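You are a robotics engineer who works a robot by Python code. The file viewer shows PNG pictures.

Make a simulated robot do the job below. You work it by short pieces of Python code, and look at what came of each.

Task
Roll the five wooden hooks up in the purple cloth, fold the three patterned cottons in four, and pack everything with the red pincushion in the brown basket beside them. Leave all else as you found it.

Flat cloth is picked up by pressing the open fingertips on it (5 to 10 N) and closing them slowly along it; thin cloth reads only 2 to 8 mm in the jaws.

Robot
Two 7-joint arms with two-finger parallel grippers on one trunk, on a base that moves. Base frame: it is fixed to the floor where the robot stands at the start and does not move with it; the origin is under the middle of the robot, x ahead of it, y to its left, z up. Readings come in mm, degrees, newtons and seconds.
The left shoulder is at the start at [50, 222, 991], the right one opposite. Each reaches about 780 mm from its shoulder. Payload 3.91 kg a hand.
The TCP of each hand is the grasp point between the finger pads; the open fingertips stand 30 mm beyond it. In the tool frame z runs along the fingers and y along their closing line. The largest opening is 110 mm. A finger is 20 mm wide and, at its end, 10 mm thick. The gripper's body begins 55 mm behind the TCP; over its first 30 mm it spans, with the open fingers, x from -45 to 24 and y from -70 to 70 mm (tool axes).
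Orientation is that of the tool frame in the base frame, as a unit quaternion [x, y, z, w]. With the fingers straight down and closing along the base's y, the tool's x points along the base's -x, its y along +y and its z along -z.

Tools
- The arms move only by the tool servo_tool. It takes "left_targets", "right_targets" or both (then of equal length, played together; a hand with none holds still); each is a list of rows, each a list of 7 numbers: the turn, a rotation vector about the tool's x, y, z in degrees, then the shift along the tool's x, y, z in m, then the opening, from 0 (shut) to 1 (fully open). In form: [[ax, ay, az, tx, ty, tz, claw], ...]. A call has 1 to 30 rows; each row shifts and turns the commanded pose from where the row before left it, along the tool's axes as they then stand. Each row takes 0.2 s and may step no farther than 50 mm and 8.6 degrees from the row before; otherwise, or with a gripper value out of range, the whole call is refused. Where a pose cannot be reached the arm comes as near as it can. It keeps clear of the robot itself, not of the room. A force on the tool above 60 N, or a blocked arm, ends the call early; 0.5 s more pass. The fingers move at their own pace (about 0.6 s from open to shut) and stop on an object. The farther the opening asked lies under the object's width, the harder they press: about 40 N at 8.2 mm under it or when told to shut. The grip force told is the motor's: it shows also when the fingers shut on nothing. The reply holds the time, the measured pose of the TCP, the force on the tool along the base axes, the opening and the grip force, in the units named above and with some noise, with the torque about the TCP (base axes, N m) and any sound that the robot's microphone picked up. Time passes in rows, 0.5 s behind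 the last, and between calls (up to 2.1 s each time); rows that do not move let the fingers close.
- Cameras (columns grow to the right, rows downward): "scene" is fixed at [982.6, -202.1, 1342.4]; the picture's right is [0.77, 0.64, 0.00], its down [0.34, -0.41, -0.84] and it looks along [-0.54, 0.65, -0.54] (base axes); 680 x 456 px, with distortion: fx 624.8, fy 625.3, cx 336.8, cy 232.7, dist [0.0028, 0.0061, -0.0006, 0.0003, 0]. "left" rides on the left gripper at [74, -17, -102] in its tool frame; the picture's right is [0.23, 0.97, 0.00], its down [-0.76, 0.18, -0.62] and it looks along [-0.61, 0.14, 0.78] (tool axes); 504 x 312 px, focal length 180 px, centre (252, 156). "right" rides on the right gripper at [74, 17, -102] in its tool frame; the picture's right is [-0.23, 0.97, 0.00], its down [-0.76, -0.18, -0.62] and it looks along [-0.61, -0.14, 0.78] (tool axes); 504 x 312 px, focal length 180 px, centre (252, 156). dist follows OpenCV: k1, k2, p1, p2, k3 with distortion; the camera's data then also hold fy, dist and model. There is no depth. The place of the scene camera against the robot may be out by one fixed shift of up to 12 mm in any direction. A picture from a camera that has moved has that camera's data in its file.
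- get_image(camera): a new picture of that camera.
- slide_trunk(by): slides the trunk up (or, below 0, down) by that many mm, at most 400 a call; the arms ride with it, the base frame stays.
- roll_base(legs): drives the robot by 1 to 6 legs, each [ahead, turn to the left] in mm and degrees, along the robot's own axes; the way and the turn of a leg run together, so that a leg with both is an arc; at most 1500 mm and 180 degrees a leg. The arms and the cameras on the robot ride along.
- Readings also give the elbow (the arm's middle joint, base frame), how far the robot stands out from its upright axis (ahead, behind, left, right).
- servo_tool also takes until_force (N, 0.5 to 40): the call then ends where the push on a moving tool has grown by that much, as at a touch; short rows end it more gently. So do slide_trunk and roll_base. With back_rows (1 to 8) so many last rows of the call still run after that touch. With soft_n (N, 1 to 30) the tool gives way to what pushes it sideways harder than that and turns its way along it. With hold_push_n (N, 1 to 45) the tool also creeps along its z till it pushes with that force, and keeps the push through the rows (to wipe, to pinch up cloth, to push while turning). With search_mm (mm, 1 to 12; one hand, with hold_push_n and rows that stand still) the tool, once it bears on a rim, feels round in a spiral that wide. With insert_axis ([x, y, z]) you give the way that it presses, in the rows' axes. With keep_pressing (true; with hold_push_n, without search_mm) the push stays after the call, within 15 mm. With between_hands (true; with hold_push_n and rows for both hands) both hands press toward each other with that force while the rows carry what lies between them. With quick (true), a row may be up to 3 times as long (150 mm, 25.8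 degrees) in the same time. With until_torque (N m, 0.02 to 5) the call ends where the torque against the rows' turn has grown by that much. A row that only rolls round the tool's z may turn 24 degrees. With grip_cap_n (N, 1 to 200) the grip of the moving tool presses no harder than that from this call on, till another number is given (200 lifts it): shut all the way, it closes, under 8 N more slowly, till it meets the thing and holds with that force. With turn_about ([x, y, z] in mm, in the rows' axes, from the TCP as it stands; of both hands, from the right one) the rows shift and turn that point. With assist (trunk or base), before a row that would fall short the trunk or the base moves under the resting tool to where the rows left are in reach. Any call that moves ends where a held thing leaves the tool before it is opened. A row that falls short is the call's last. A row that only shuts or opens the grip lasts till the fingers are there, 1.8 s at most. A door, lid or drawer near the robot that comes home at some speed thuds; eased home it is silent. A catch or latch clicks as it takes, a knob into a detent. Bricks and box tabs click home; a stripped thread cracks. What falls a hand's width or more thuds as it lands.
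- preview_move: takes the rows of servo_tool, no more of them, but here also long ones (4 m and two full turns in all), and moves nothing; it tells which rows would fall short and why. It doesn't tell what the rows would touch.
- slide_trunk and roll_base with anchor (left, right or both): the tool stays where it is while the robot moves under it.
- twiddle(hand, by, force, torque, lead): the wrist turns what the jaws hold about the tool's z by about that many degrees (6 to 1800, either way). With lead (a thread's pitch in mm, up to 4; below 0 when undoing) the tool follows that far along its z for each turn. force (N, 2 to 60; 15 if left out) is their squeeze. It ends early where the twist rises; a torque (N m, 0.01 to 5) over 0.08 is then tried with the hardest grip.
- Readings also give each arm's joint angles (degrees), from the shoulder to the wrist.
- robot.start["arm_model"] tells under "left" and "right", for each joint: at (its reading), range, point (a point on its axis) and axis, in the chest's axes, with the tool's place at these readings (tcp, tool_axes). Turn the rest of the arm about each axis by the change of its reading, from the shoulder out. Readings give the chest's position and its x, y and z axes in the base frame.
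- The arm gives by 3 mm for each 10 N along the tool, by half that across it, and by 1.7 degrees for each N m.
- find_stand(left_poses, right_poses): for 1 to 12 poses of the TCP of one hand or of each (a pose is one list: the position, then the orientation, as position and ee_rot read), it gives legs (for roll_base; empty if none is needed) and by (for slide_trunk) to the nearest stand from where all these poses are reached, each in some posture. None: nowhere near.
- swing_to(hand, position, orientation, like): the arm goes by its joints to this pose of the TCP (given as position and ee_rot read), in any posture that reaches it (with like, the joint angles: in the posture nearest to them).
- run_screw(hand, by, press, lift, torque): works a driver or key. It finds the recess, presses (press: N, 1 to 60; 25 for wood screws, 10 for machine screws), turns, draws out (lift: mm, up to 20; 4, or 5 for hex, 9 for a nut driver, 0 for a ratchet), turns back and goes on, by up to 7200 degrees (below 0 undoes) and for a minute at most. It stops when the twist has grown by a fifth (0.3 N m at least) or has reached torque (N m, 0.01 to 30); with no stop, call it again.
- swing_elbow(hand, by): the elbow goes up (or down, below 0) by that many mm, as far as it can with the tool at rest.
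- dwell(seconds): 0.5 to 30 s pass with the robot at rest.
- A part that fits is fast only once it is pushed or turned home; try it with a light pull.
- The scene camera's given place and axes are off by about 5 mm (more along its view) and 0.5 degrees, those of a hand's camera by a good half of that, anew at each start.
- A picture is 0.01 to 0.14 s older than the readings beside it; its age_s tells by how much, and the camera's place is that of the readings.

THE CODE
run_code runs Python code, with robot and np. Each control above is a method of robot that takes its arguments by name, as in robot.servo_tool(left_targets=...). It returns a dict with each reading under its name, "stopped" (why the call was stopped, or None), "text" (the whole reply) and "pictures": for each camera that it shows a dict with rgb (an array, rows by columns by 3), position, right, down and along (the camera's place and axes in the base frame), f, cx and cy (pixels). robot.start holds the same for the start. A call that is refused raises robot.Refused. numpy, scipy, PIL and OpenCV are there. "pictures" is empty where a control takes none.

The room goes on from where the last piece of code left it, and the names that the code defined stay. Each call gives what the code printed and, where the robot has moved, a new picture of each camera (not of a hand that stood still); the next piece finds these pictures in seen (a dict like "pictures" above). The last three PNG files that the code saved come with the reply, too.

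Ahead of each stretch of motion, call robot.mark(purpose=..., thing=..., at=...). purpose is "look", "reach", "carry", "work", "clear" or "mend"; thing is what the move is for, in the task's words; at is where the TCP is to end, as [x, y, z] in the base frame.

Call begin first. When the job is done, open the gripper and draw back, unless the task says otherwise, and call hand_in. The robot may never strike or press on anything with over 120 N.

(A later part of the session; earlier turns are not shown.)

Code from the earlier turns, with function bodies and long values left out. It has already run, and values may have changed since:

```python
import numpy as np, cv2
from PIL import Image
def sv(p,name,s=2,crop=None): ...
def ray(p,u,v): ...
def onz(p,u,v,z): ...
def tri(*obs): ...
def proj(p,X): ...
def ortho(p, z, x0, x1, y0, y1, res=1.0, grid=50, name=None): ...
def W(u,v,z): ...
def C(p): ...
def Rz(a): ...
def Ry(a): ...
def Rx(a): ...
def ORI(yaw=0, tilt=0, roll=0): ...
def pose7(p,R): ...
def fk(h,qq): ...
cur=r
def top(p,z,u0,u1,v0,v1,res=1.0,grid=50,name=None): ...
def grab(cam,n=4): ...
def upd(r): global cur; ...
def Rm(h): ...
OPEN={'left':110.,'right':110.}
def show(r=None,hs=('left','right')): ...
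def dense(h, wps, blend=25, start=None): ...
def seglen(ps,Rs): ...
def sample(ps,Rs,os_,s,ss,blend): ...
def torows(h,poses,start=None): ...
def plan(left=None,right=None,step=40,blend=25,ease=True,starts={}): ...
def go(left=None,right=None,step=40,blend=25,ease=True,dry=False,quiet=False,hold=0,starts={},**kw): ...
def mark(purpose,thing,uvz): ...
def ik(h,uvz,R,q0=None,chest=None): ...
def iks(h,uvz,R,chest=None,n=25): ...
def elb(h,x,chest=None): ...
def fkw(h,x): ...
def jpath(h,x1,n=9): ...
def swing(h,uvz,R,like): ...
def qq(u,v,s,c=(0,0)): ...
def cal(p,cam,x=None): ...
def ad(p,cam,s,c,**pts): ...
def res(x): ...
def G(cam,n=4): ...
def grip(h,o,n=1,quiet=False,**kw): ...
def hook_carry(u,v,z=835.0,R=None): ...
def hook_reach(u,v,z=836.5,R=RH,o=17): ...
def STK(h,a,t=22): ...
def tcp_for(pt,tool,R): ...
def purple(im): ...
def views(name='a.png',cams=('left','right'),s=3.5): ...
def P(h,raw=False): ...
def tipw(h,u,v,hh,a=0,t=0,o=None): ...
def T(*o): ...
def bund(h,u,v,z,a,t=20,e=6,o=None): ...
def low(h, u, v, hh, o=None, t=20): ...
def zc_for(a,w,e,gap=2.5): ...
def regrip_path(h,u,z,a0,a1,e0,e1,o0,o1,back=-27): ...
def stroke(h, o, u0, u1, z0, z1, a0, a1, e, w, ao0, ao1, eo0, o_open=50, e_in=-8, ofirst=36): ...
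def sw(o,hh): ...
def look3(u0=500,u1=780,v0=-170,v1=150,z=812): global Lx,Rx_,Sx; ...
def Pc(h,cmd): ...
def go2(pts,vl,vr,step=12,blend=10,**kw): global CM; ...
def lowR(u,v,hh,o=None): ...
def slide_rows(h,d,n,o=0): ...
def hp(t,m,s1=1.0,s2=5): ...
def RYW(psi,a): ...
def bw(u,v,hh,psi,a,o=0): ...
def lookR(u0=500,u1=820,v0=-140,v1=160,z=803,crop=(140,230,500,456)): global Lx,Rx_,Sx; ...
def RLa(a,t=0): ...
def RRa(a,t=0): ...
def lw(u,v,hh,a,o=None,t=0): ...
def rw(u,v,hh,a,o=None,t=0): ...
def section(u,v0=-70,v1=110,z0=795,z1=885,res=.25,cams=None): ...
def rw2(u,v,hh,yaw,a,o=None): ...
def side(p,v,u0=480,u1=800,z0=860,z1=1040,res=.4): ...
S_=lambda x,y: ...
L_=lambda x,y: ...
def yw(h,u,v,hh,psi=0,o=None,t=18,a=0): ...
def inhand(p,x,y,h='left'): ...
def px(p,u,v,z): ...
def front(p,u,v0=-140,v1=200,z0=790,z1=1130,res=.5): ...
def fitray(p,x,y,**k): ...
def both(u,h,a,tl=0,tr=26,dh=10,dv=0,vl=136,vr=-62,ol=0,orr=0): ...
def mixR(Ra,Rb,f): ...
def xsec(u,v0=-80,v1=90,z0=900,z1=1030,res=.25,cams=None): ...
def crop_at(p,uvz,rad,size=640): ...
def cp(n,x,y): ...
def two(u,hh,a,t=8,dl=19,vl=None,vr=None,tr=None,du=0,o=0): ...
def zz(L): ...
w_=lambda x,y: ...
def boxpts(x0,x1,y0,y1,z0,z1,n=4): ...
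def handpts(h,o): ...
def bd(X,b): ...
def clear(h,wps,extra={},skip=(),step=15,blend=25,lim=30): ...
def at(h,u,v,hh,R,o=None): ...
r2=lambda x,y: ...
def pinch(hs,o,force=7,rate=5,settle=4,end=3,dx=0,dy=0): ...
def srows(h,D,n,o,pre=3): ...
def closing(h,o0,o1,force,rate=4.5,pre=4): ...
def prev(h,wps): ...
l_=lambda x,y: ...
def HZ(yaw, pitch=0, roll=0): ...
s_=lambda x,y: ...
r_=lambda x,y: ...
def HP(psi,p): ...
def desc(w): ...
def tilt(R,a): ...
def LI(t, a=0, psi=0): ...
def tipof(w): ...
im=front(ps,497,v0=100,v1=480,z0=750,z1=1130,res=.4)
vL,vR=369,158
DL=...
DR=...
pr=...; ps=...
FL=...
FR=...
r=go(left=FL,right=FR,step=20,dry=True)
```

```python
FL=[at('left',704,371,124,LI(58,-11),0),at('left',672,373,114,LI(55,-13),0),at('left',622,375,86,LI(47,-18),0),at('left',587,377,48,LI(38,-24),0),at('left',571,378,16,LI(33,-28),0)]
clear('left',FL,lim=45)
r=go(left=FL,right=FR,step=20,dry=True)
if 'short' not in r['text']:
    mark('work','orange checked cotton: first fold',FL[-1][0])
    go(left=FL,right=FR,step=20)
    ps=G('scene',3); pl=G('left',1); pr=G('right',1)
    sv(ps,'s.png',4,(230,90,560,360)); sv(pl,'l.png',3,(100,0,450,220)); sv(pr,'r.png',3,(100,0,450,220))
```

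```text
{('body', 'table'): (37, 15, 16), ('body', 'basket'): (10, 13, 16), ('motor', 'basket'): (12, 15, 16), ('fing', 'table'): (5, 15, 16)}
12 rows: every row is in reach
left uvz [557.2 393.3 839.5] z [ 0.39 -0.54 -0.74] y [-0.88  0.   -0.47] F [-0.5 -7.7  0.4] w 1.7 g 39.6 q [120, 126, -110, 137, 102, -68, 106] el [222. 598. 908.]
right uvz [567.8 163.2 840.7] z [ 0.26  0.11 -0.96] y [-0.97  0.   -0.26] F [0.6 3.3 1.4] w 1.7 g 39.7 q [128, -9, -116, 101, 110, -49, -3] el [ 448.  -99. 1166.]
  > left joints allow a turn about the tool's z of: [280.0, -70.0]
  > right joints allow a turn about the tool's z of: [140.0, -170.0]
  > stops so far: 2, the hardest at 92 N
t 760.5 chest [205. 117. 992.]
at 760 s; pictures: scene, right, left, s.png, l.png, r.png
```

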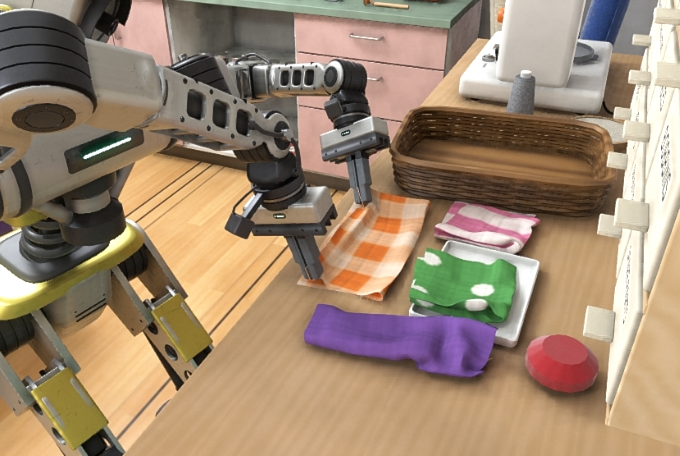

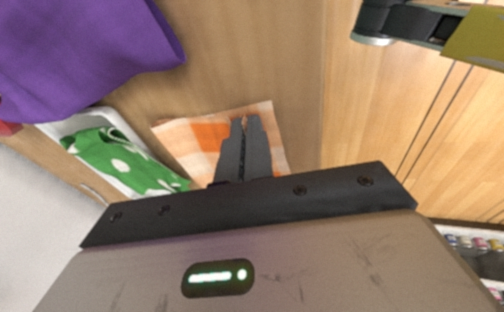

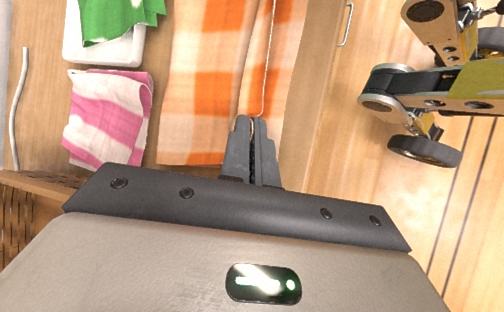

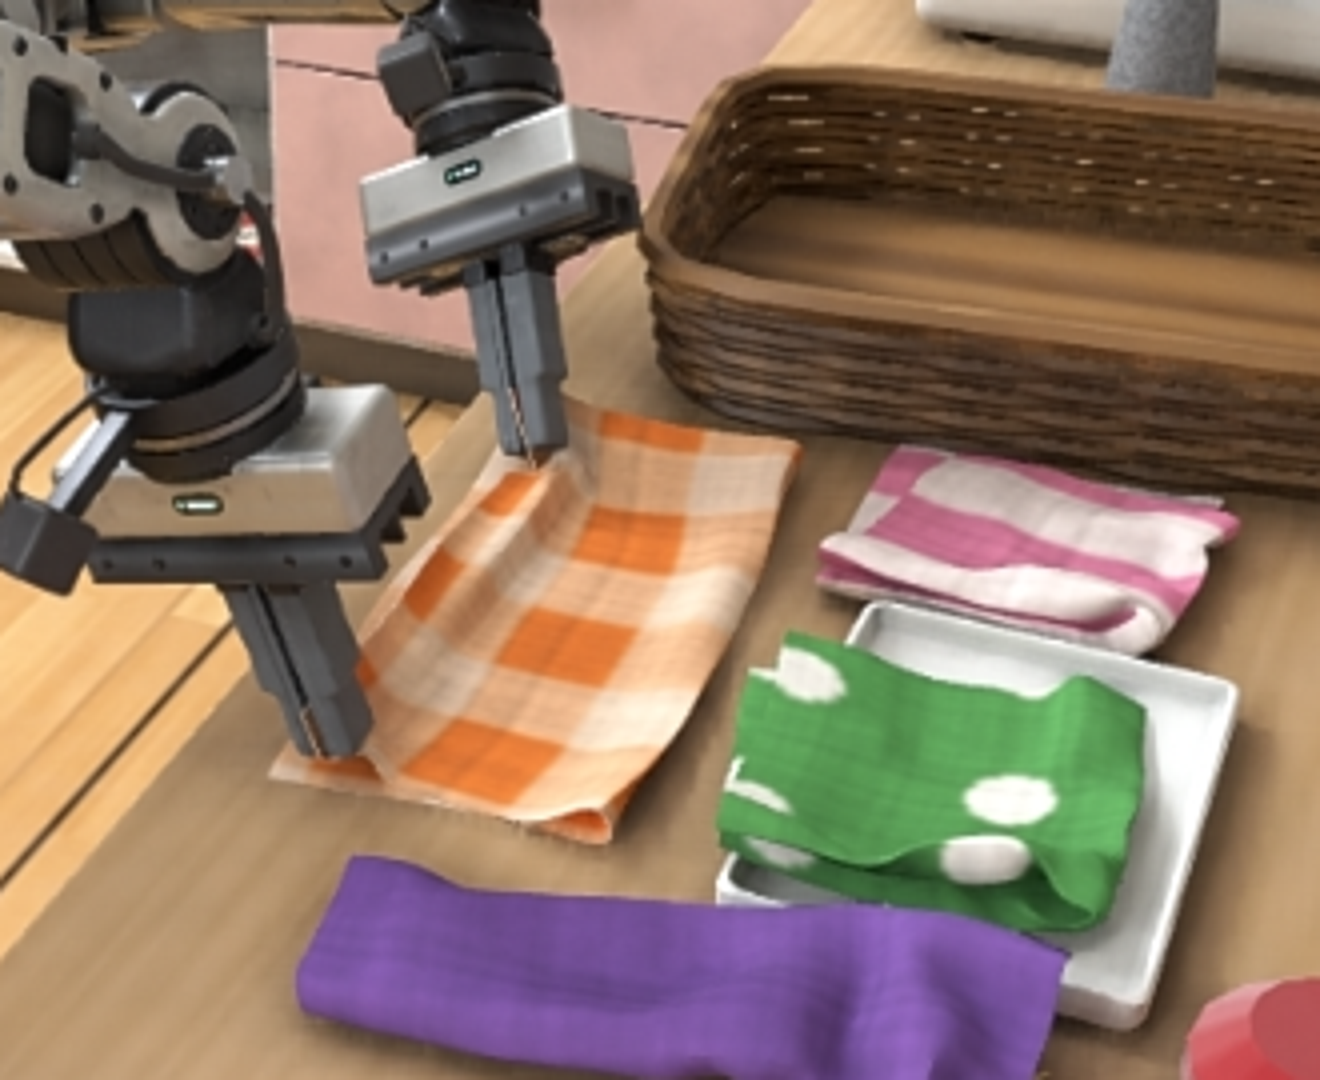

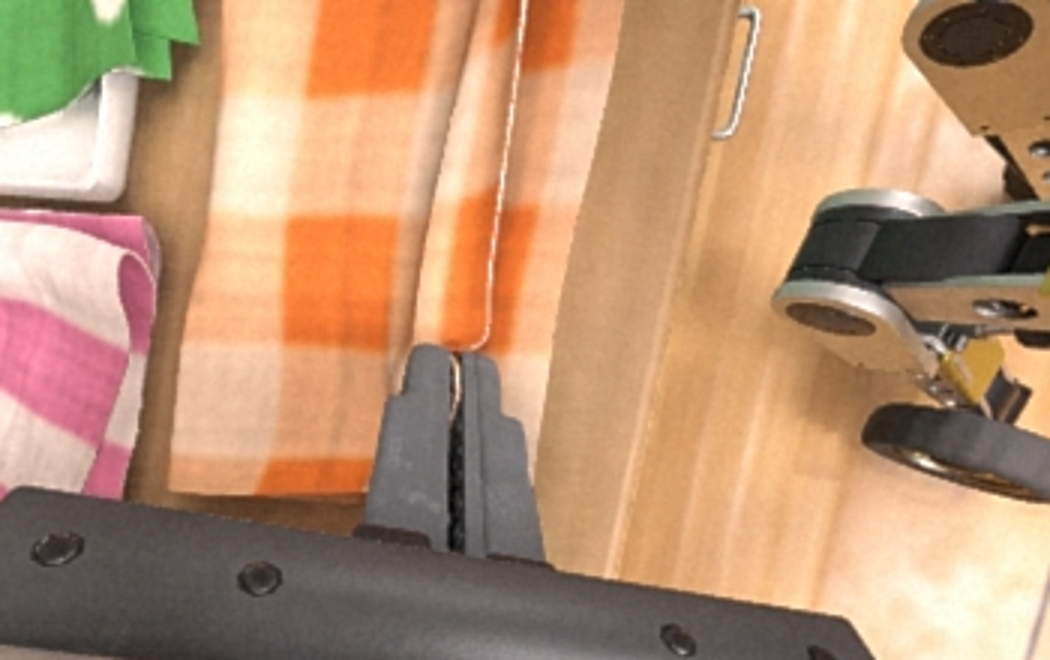

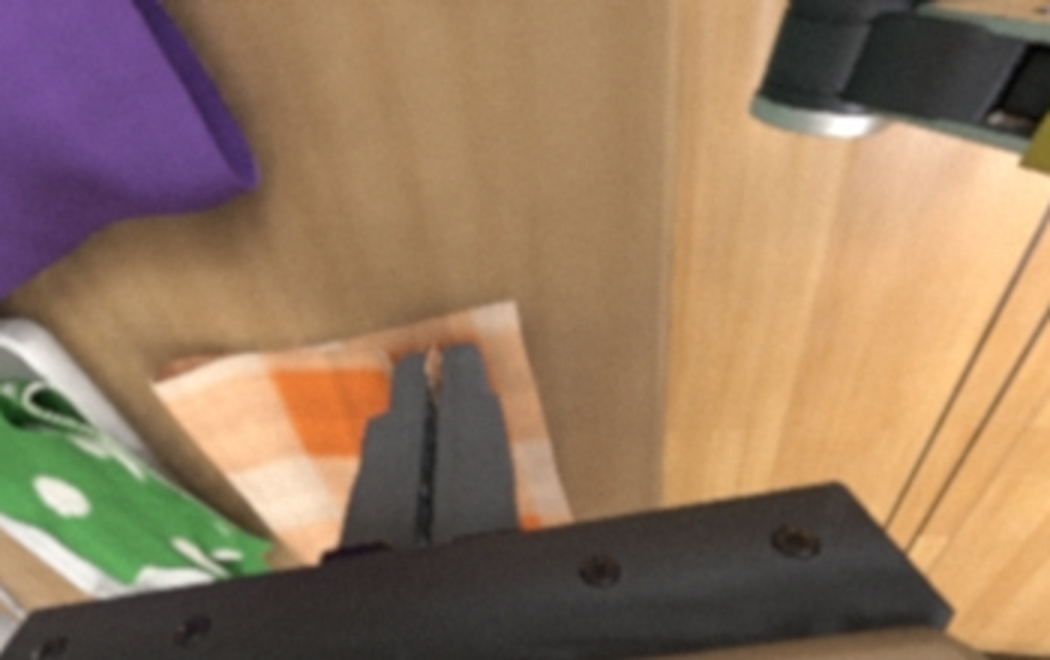

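```python
RL=[at('left',564,376,20,LI(33,-28),16),at('left',555,377,30,LI(33,-28),34),at('left',550,382,60,LI(31,-28),40)]
RR=[yw('right',569,166,12,t=6,a=-15,o=16),yw('right',561,166,19,t=6,a=-15,o=34),yw('right',555,163,55,t=6,a=-15,o=36)]
mark('clear','orange checked cotton',RL[-1][0])
go(left=RL,right=RR,step=10,blend=6,quiet=True)
L2=[at('left',565,340,85,mixR(LI(31,-28),yw('left',0,0,0,psi=90,t=40)[1],.5),52),yw('left',600,284,62,psi=90,t=40,o=62)]
R2=[yw('right',545,100,130,t=14,a=-15,o=36),yw('right',530,-60,170,t=20,a=-15,o=36)]
clear('left',L2,lim=40)
r=go(left=L2,right=R2,step=36,dry=True)
ps=G('scene',3); sv(ps,'s.png',4,(230,90,560,360))
```

```text
{}
16 rows: left hand would fall short: row 5, 6, 7, 8, 9, 10, 11, 12, 14 (row 5: joint 4 at its end (1 is at the shoulder); short by 9.0 mm and 7.0 degrees; the last pose is in reach with the trunk moved by -150.0 mm; with assist the robot looks for a place from which the rows are in reach)
at 762 s; pictures: scene, right, left, s.png
```

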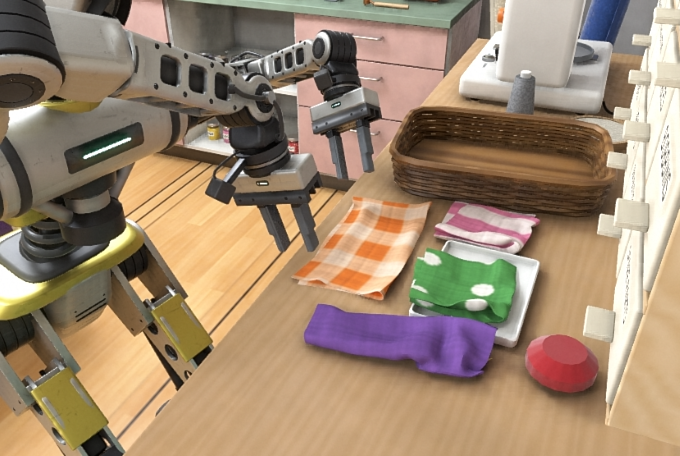

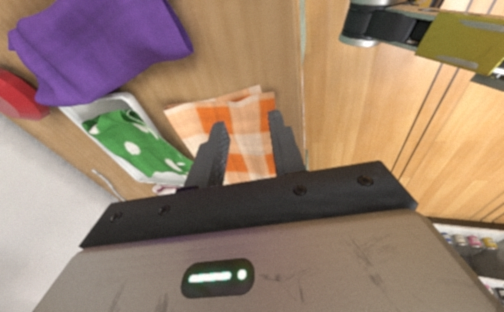

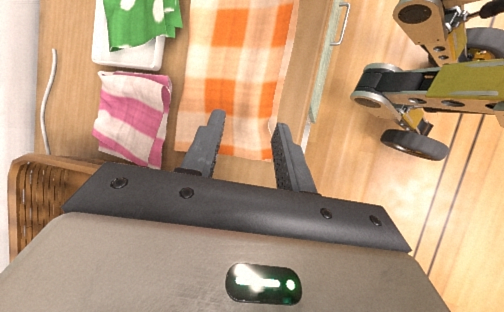

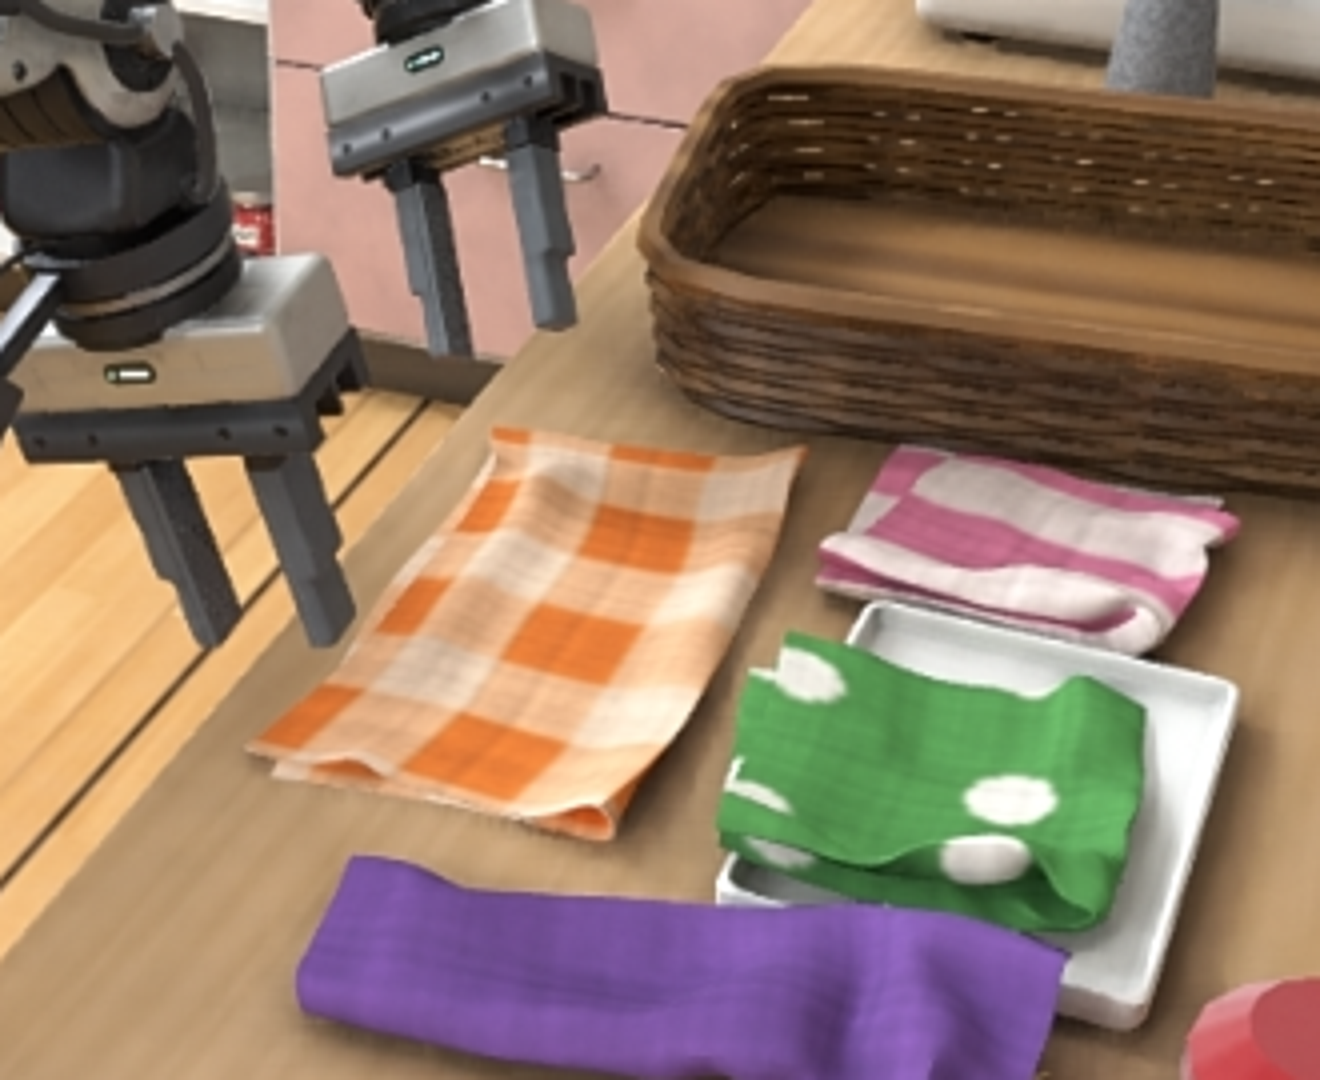

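```python
ps=G('scene',4); pl=G('left',2)
top(ps,803,500,740,120,450,.4,20,'t.png')
a=top(ps,890,560,950,450,780,.6,20); b=top(ps,808,560,950,450,780,.6,20)
Image.fromarray(np.hstack([a,b])).save('b.png')
top(pl,803,500,900,200,500,.5,20,'tl.png')
q=cur['left_joint angles']
for w in [at('left',590,330,80,LI(32,-10,-45)),at('left',618,282,50,LI(32,0,-90)),at('left',618,282,9,LI(32,0,-90)),at('left',600,300,140,LI(32,0,-90)),at('left',560,430,190,LI(32,-8,-45)),at('left',555,570,170,LI(32,-8,0)),at('left',650,570,120,LI(32,-10,0)),at('left',750,570,20,LI(32,-12,0))]:
    q,e=ik('left',w[0],w[1],q0=q); print(desc(w),q,e)
```

```text
([590.0, 330.0, 80.0], 'x', [-0.66, -0.53, 0.52], 'z', [-0.27, -0.48, -0.84]) [ 113.   82. -101.  109.  130.  -93.   85.] 0.0
([618.0, 282.0, 50.0], 'x', [-0.85, -0.0, 0.53], 'z', [-0.53, -0.0, -0.85]) [ 105.   51. -103.   91.  125. -108.   55.] 0.0
([618.0, 282.0, 9.0], 'x', [-0.85, -0.0, 0.53], 'z', [-0.53, -0.0, -0.85]) [ 101.   51. -105.   92.  122. -103.   54.] 0.0
([600.0, 300.0, 140.0], 'x', [-0.85, -0.0, 0.53], 'z', [-0.53, -0.0, -0.85]) [ 123.   52. -111.   91.  136. -115.   56.] 0.0
([560.0, 430.0, 190.0], 'x', [-0.65, -0.55, 0.52], 'z', [-0.29, -0.46, -0.84]) [ 170.   81. -144.   95.  139. -115.   82.] 17.8
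([555.0, 570.0, 170.0], 'x', [-0.07, -0.85, 0.52], 'z', [0.12, -0.53, -0.84]) [  88.  107.  -56.   85.  124. -115.   95.] 0.1
([650.0, 570.0, 120.0], 'x', [-0.09, -0.85, 0.52], 'z', [0.15, -0.53, -0.84]) [  83.   95.  -61.   73.  118. -105.   87.] 0.0
([750.0, 570.0, 20.0], 'x', [-0.11, -0.85, 0.52], 'z', [0.18, -0.53, -0.83]) [ 75.  77. -66.  50. 115. -93.  73.] 0.0
at 762 s; pictures: t.png, b.png, tl.png
```

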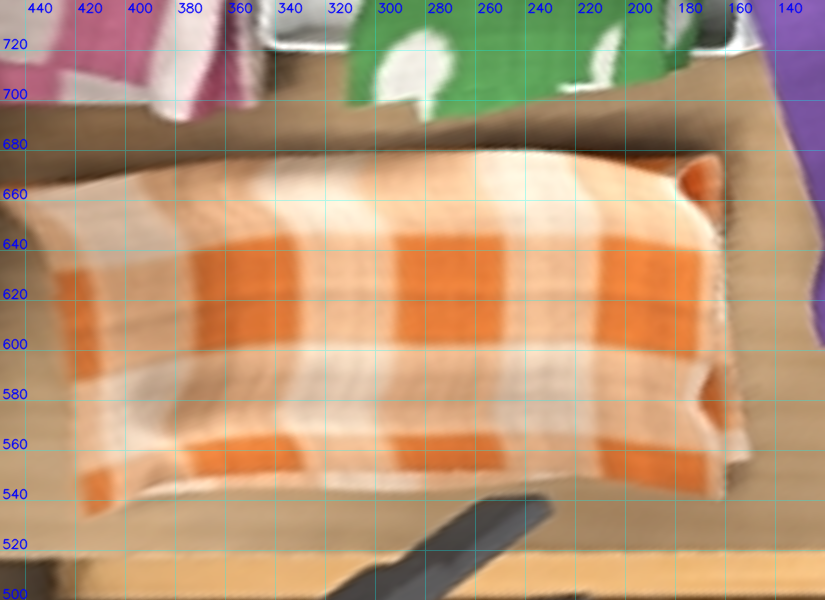

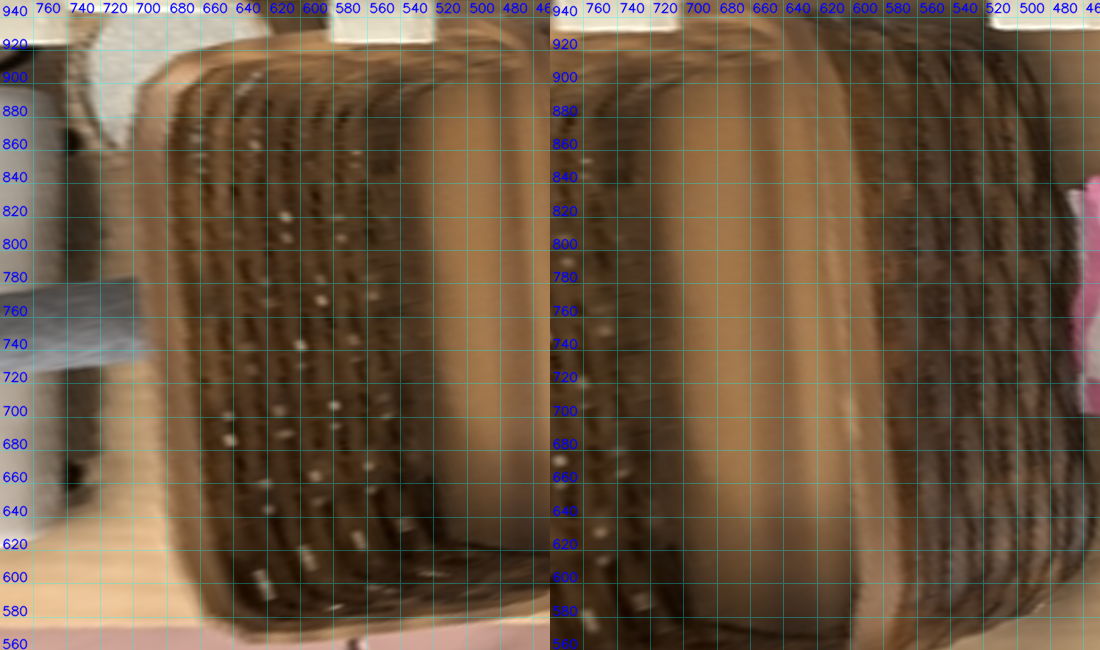

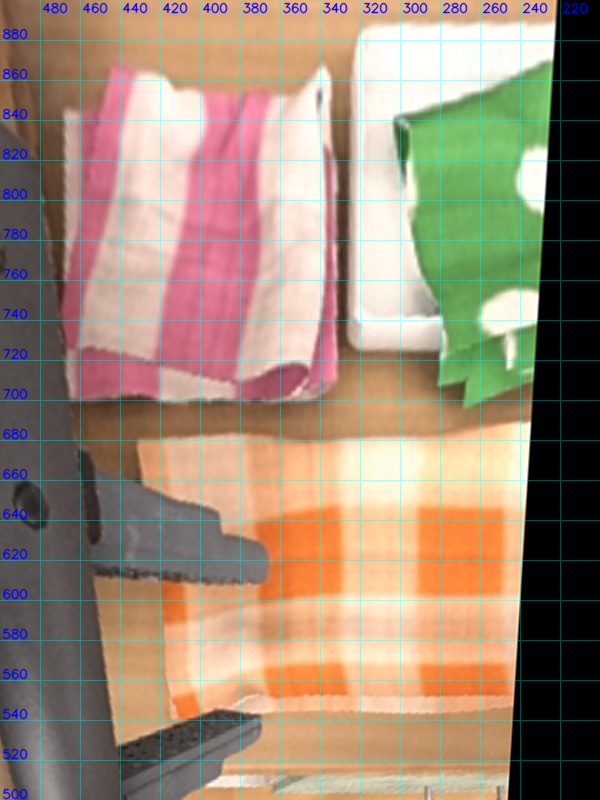

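```python
L2=[at('left',585,335,75,LI(32,-14,-45),54),at('left',612,292,40,LI(34,0,-88),62),at('left',606,291,11,LI(34,0,-90),62)]
R2=[yw('right',545,80,120,t=14,a=-15,o=36),yw('right',530,-40,160,t=20,a=-15,o=36),yw('right',525,-90,170,t=20,a=-15,o=36)]
clear('left',L2,lim=40,extra={'green':(700,870,160,305,800,830)})
r=go(left=L2,right=R2,step=34,dry=True)
if 'short' not in r['text']:
    mark('reach','middle of the orange checked cotton, for the second fold',L2[-1][0])
    go(left=L2,right=R2,step=34)
    ps=G('scene',2); pl=G('left',1)
    sv(ps,'s.png',4,(230,90,560,360)); sv(pl,'l.png',3,(80,0,450,220))
```

```text
{('body', 'basket'): (29, 16, 38), ('body', 'green'): (29, 37, 38), ('motor', 'basket'): (39, 13, 38), ('fing', 'table'): (5, 37, 38)}
18 rows: every row is in reach
left uvz [623.  290.3 836.4] z [-0.56 -0.   -0.83] y [-0.  1. -0.] F [-1.3 -0.5  2.5] w 60.8 g 0.0 q [105, 52, -111, 94, 126, -102, 52] el [ 536.  500. 1038.]
right uvz [ 517.3 -100.8  997.9] z [ 0.24  0.35 -0.91] y [-0.97  0.   -0.26] F [-1.6  0.3  0.2] w 34.7 g 0.1 q [138, 58, -108, 121, 126, -73, -43] el [ 275. -372. 1120.]
  > left joints allow a turn about the tool's z of: [230.0, -130.0]
  > right joints allow a turn about the tool's z of: [230.0, -130.0]
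  > stops so far: 2, the hardest at 92 N
t 766.4 chest [205. 117. 992.]
at 766 s; pictures: scene, right, left, s.png, l.png
```

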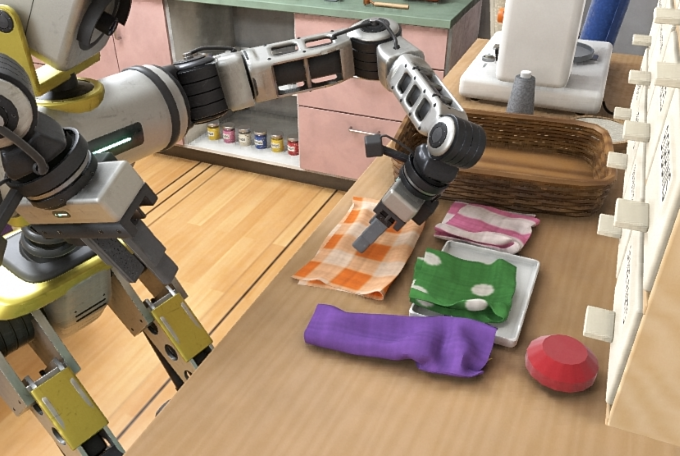

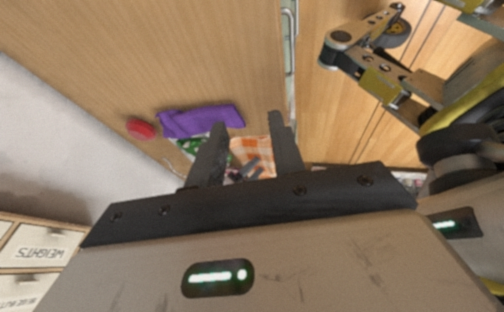

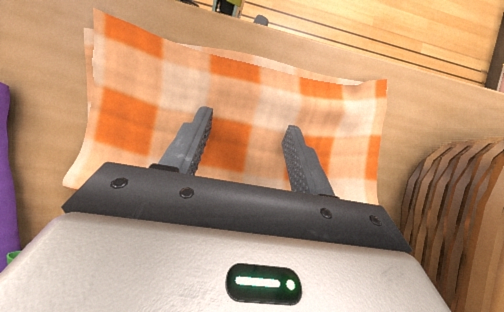

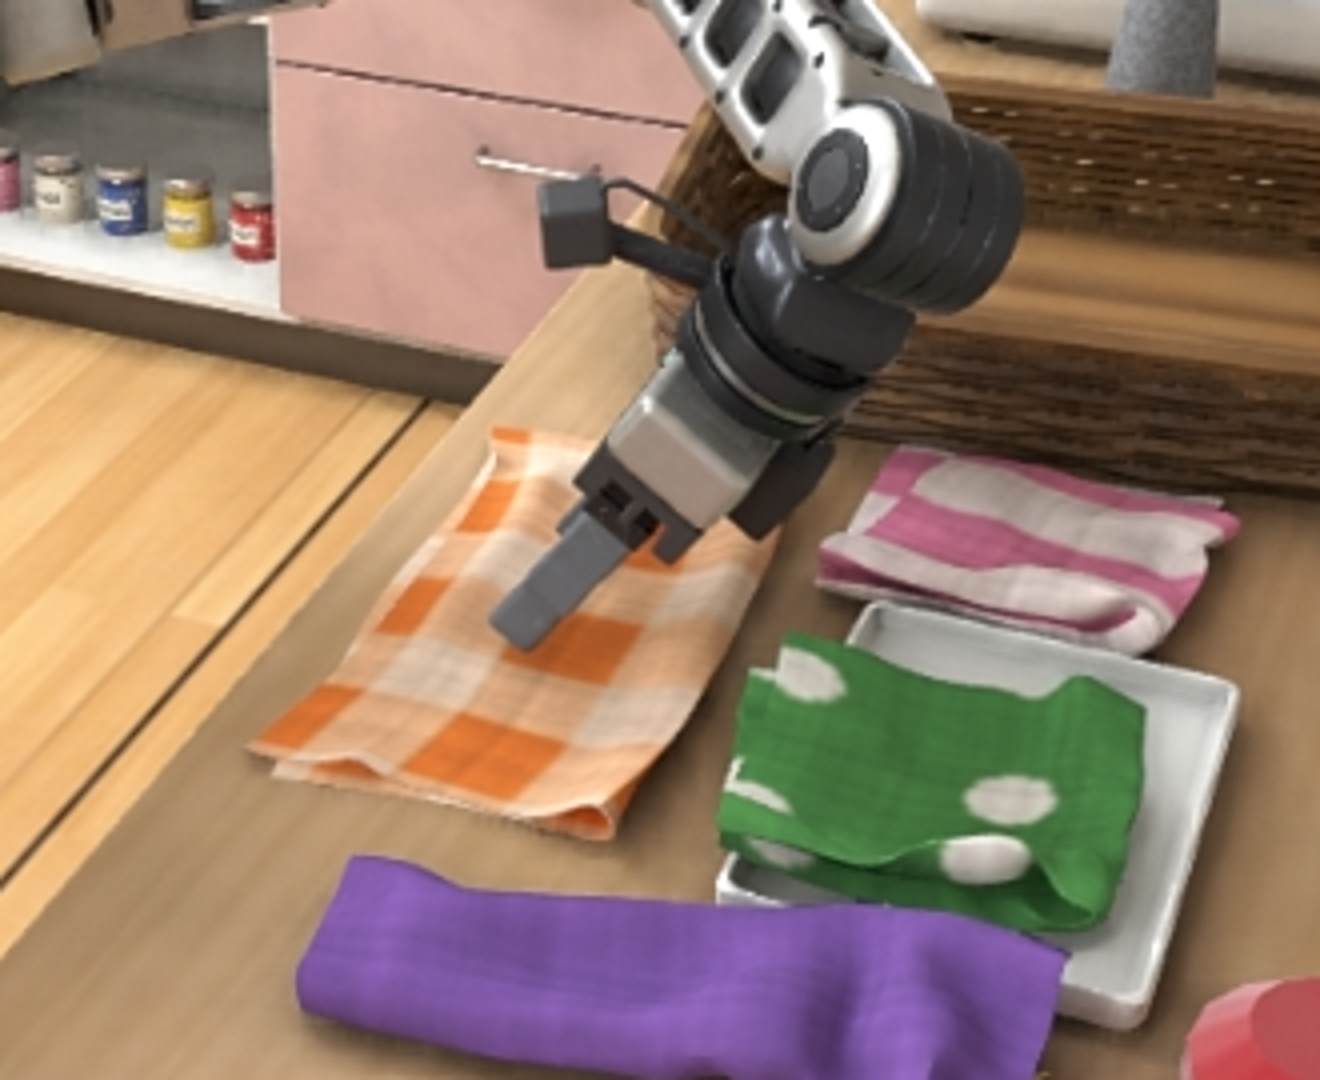

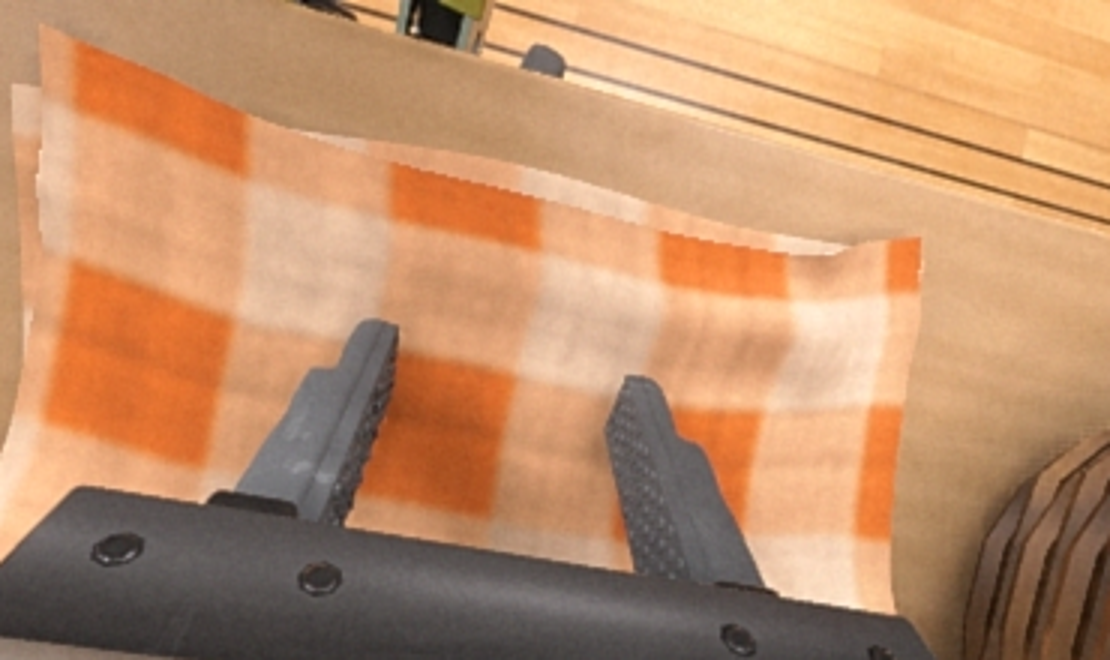

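```python
mark('work','orange checked cotton: pinch up the second crease',C(P('left')))
closing('left',62,24,7,pre=5)
pl=G('left',1); ps=G('scene',2)
sv(ps,'s.png',5,(270,150,470,330)); sv(pl,'l.png',3,(80,0,450,220))
```

```text
left uvz [618.9 290.3 832. ] z [-0.56 -0.   -0.83] y [ 0.  1. -0.] F [-1.4 -0.   9.7] w 24.1 g 1.2 q [105, 52, -111, 95, 125, -101, 52] el [ 535.  502. 1035.]
  > left joints allow a turn about the tool's z of: [230.0, -130.0]
  > stops so far: 2, the hardest at 92 N
t 771.2 chest [205. 117. 992.]
at 771 s; pictures: scene, left, s.png, l.png
```

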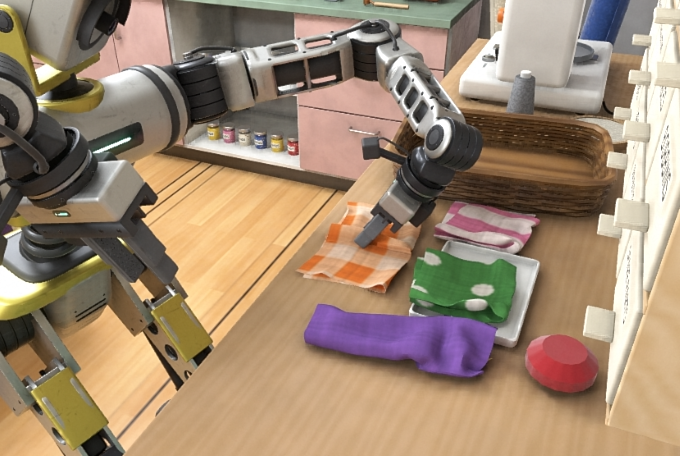

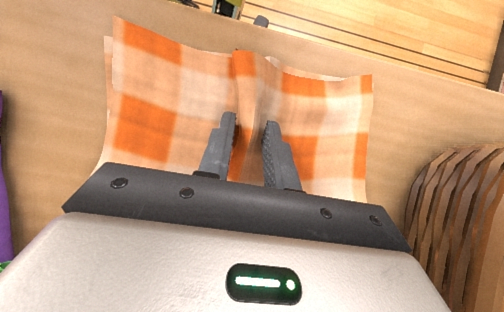

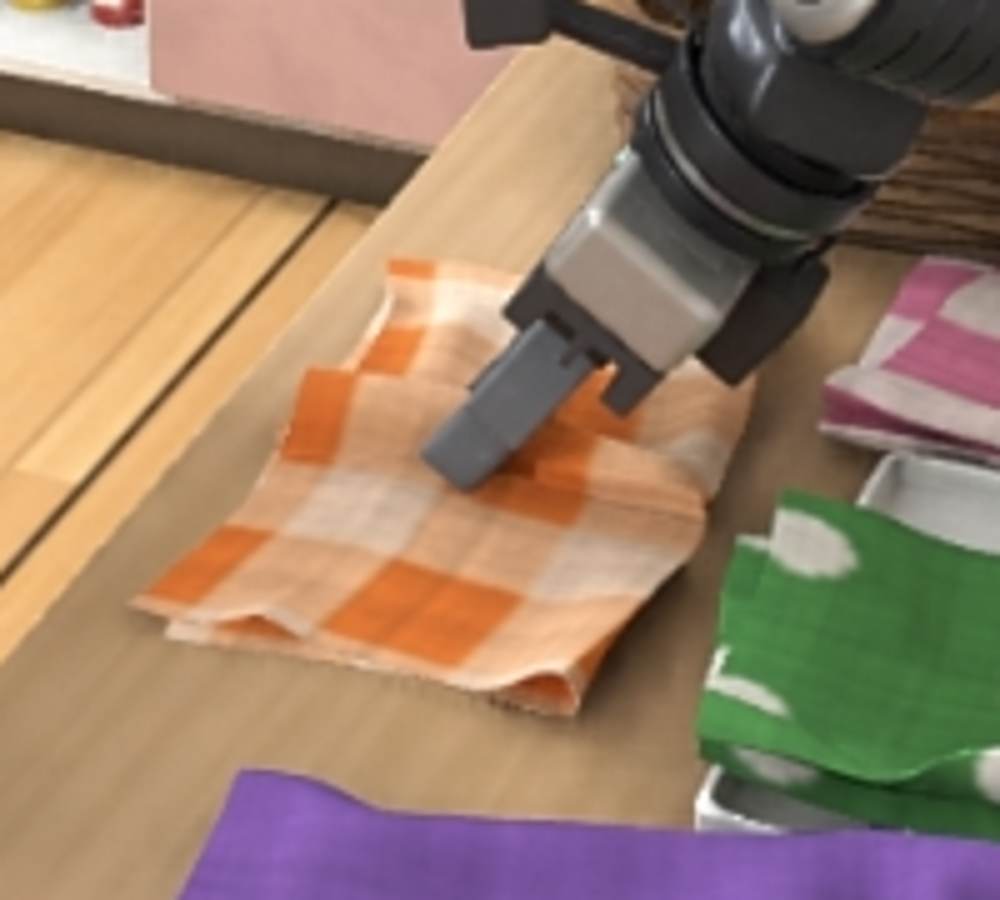

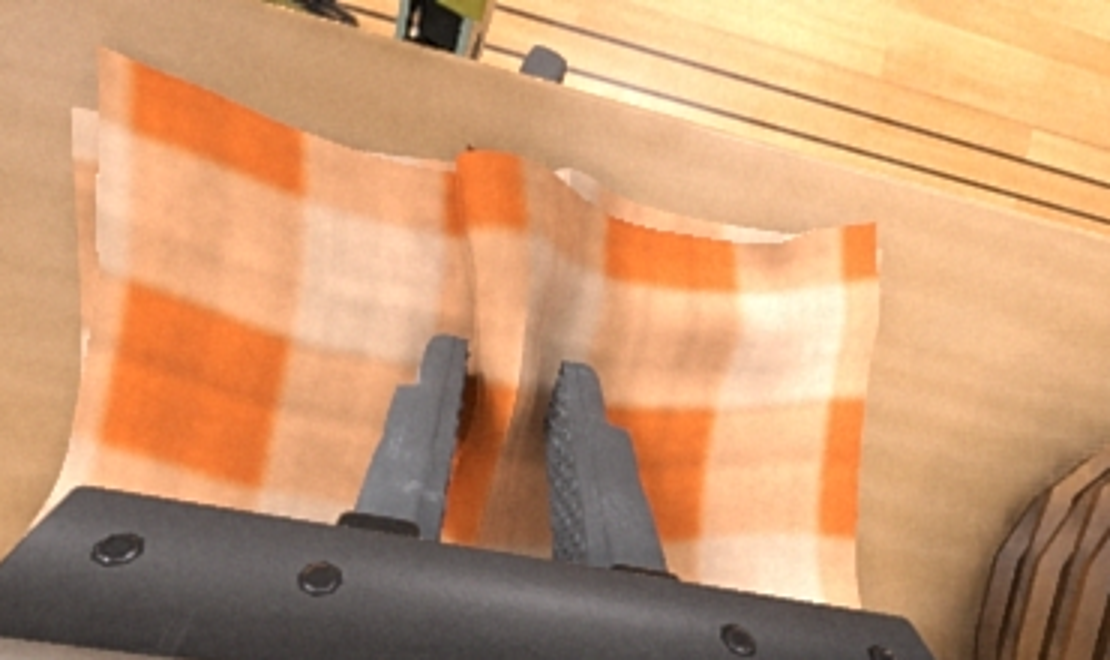

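```python
r=upd(robot.servo_tool(left_targets=[[0,0,0,0,0,0,0.0]]*3,hold_push_n=7)); OPEN['left']=0; show(r,('left',))
pl=G('left',1); ps=G('scene',2)
sv(ps,'s.png',5,(270,150,470,330)); sv(pl,'l.png',3,(80,0,450,220))
```

```text
left uvz [618.8 290.6 832. ] z [-0.56 -0.   -0.83] y [ 0.  1. -0.] F [-2.2  0.6  9.9] w 3.9 g 3.8 q [105, 52, -111, 95, 125, -102, 52] el [ 535.  503. 1035.]
  > left joints allow a turn about the tool's z of: [230.0, -130.0]
  > stops so far: 2, the hardest at 92 N
t 776.8 chest [205. 117. 992.]
at 777 s; pictures: scene, left, s.png, l.png
```

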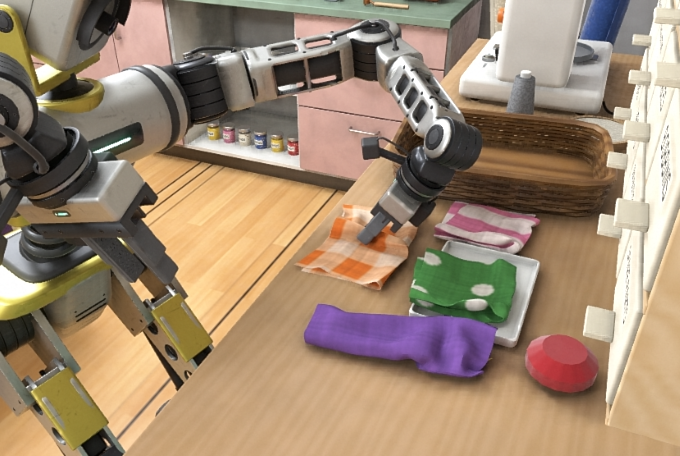

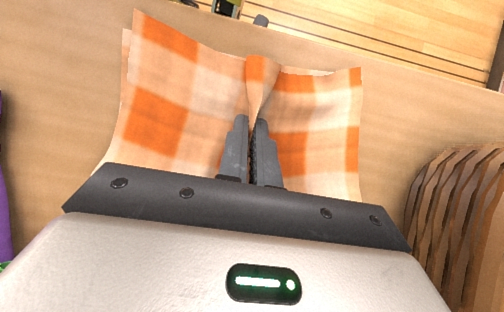

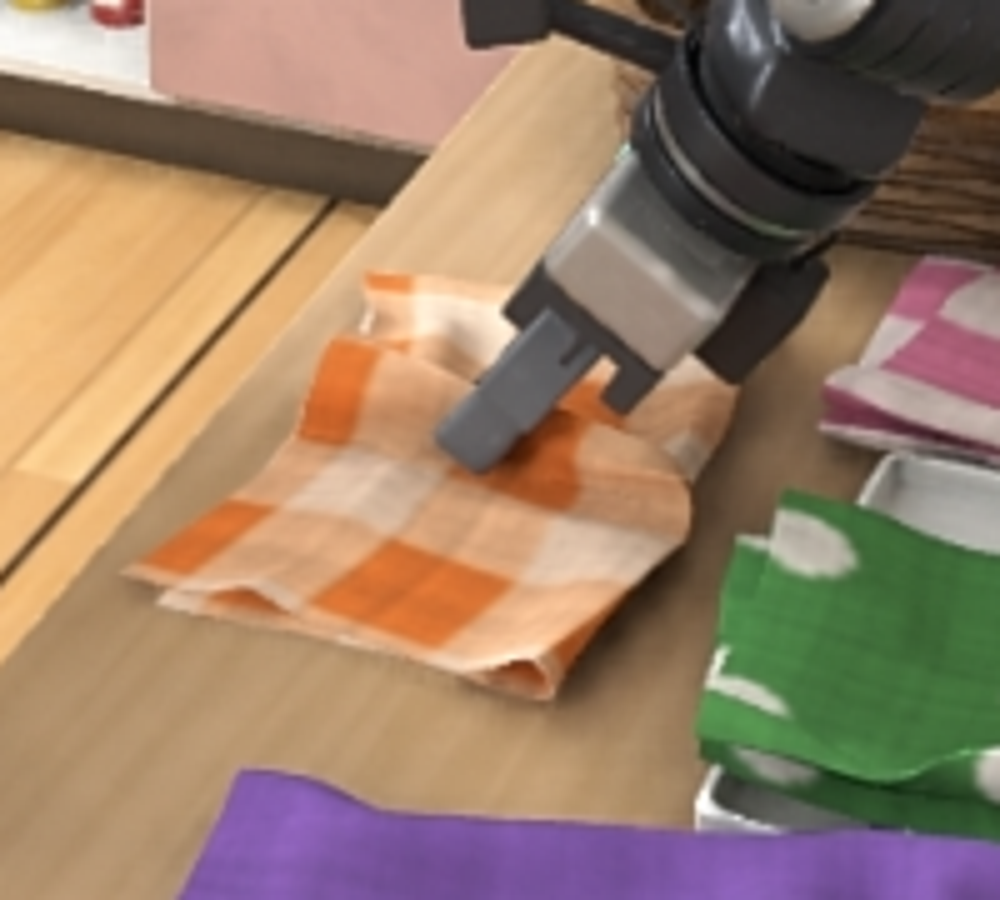

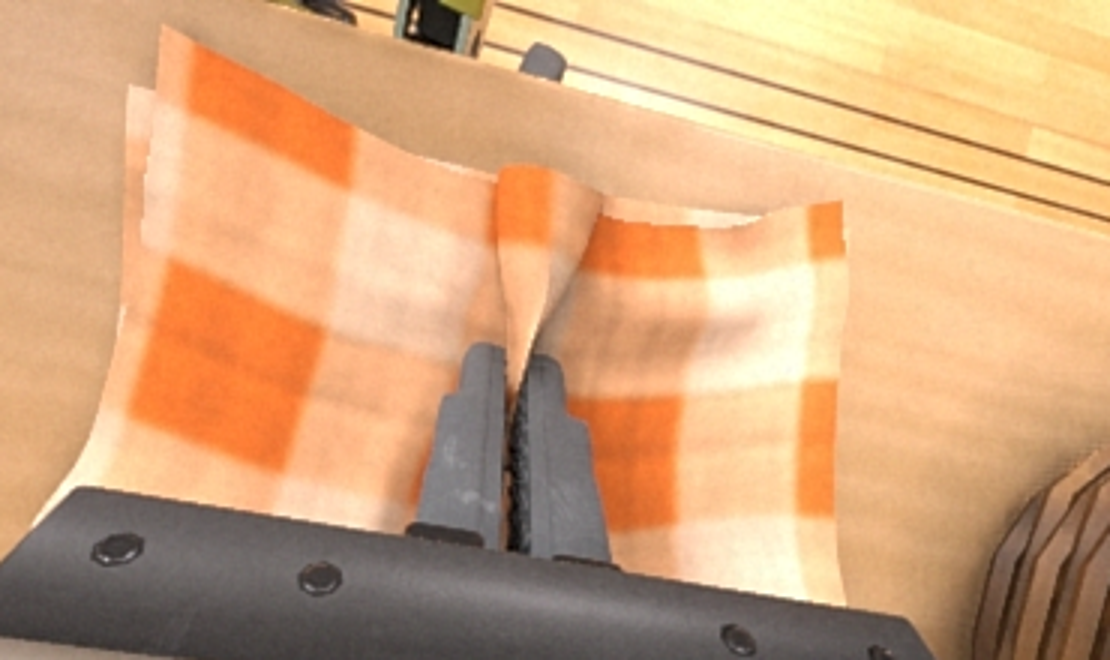

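```python
print(cur['text'])
r=grip('left',0,3)
print(r['text'])
```

```text
clock: 776.8
left_position: [509.2, 456.2, 832.0]
left_ee_rot: [-0.138, 0.946, -0.044, -0.29]
left_contact_force: [-2.3, -0.1, 9.9]
left_mean force: [-2.31, -0.1, 9.88]
left_ft_torque: [0.02, -0.37, 0.07]
left_grip_width: 3.9
left_grasp_force: 3.8
left_joint angles: [104.7, 52.5, -110.9, 94.7, 125.1, -101.5, 52.4]
left_elbow: [368.0, 636.0, 1035.0]
right_position: [524.0, 52.5, 997.9]
right_ee_rot: [0.796, -0.565, -0.063, -0.206]
right_contact_force: [-1.6, 0.0, 0.0]
right_mean force: [-1.67, -0.01, 0.14]
right_ft_torque: [-0.15, -0.14, -0.08]
right_grip_width: 34.7
right_grasp_force: 0.1
right_joint angles: [138.4, 57.3, -107.6, 120.9, 126.1, -73.0, -43.1]
right_elbow: [370.0, -277.0, 1120.0]
left joints allow a turn about the tool's z of: [230.0, -130.0]
trunk travel left (down, up): [-234.0, 248.0]
robot x, y, heading: [164.1, 173.3, 4.6]
stands out: [530.0, 290.0, 520.0, 530.0]
chest position: [162.3, 170.8, 992.3]
chest axes: [[0.9969, 0.0784, 0.0005], [-0.0784, 0.9969, 0.0003], [-0.0005, -0.0003, 1.0]]
stops so far: 2, the hardest at 92 N
left uvz [618.8 290.6 832. ] z [-0.56 -0.   -0.83] y [ 0.  1. -0.] F [-2.2  0.6  9.8] w 3.9 g 4.0 q [105, 52, -111, 95, 125, -102, 52] el [ 535.  503. 1035.]
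  > left joints allow a turn about the tool's z of: [230.0, -130.0]
  > stops so far: 2, the hardest at 92 N
t 777.5 chest [205. 117. 992.]
clock: 777.5
left_position: [509.2, 456.2, 832.0]
left_ee_rot: [-0.138, 0.946, -0.044, -0.29]
left_contact_force: [-2.3, -0.1, 9.8]
left_mean force: [-2.32, -0.09, 9.86]
left_ft_torque: [0.02, -0.37, 0.07]
left_grip_width: 3.9
left_grasp_force: 4.0
left_joint angles: [104.7, 52.5, -110.9, 94.7, 125.1, -101.5, 52.4]
left_elbow: [368.0, 636.0, 1035.0]
right_position: [524.0, 52.5, 997.9]
right_ee_rot: [0.796, -0.565, -0.063, -0.206]
right_contact_force: [-1.6, 0.0, 0.1]
right_mean force: [-1.67, -0.03, 0.11]
right_ft_torque: [-0.16, -0.13, -0.08]
right_grip_width: 34.7
right_grasp_force: 0.1
right_joint angles: [138.4, 57.3, -107.6, 120.9, 126.1, -73.0, -43.1]
right_elbow: [370.0, -277.0, 1120.0]
left joints allow a turn about the tool's z of: [230.0, -130.0]
trunk travel left (down, up): [-234.0, 248.0]
robot x, y, heading: [164.1, 173.3, 4.6]
stands out: [530.0, 290.0, 520.0, 530.0]
chest position: [162.3, 170.8, 992.3]
chest axes: [[0.9969, 0.0784, 0.0005], [-0.0784, 0.9969, 0.0003], [-0.0005, -0.0003, 1.0]]
stops so far: 2, the hardest at 92 N
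at 778 s; pictures: scene
```

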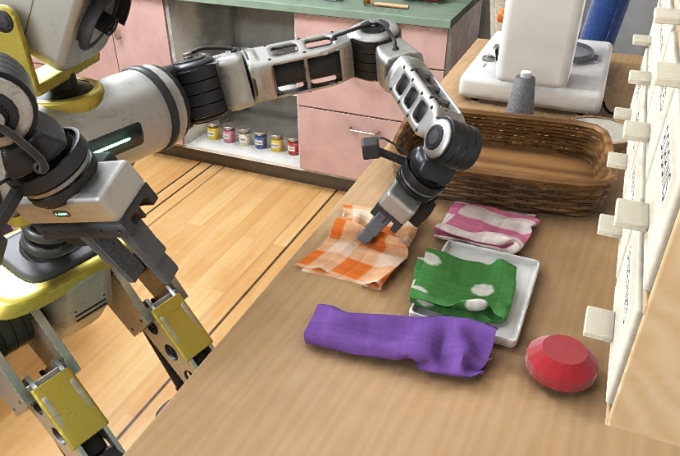

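```python
r=grip('left',0,2,grip_cap_n=200)
if cur['left_grasp_force']<20:
    r=upd(robot.servo_tool(left_targets=[[0,0,0,0,0,0,9/110]]+[[0,0,0,0,0,0,0.0]]*3)); show(r,('left',))
pl=G('left',1); sv(pl,'l.png',3,(80,0,450,220))
```

```text
left uvz [618.8 290.6 832. ] z [-0.56 -0.   -0.83] y [ 0.  1. -0.] F [-2.2  0.6  9.8] w 3.9 g 3.9 q [105, 52, -111, 95, 125, -102, 52] el [ 535.  503. 1035.]
  > left joints allow a turn about the tool's z of: [230.0, -130.0]
  > stops so far: 2, the hardest at 92 N
t 778.0 chest [205. 117. 992.]
left uvz [618.8 290.7 832.1] z [-0.56 -0.   -0.83] y [ 0.  1. -0.] F [-1.8 -0.1  4.9] w 2.8 g 18.6 q [105, 53, -111, 95, 125, -102, 52] el [ 535.  503. 1035.]
  > left joints allow a turn about the tool's z of: [230.0, -130.0]
  > stops so far: 2, the hardest at 92 N
t 784.4 chest [205. 117. 992.]
at 784 s; pictures: scene, l.png
```

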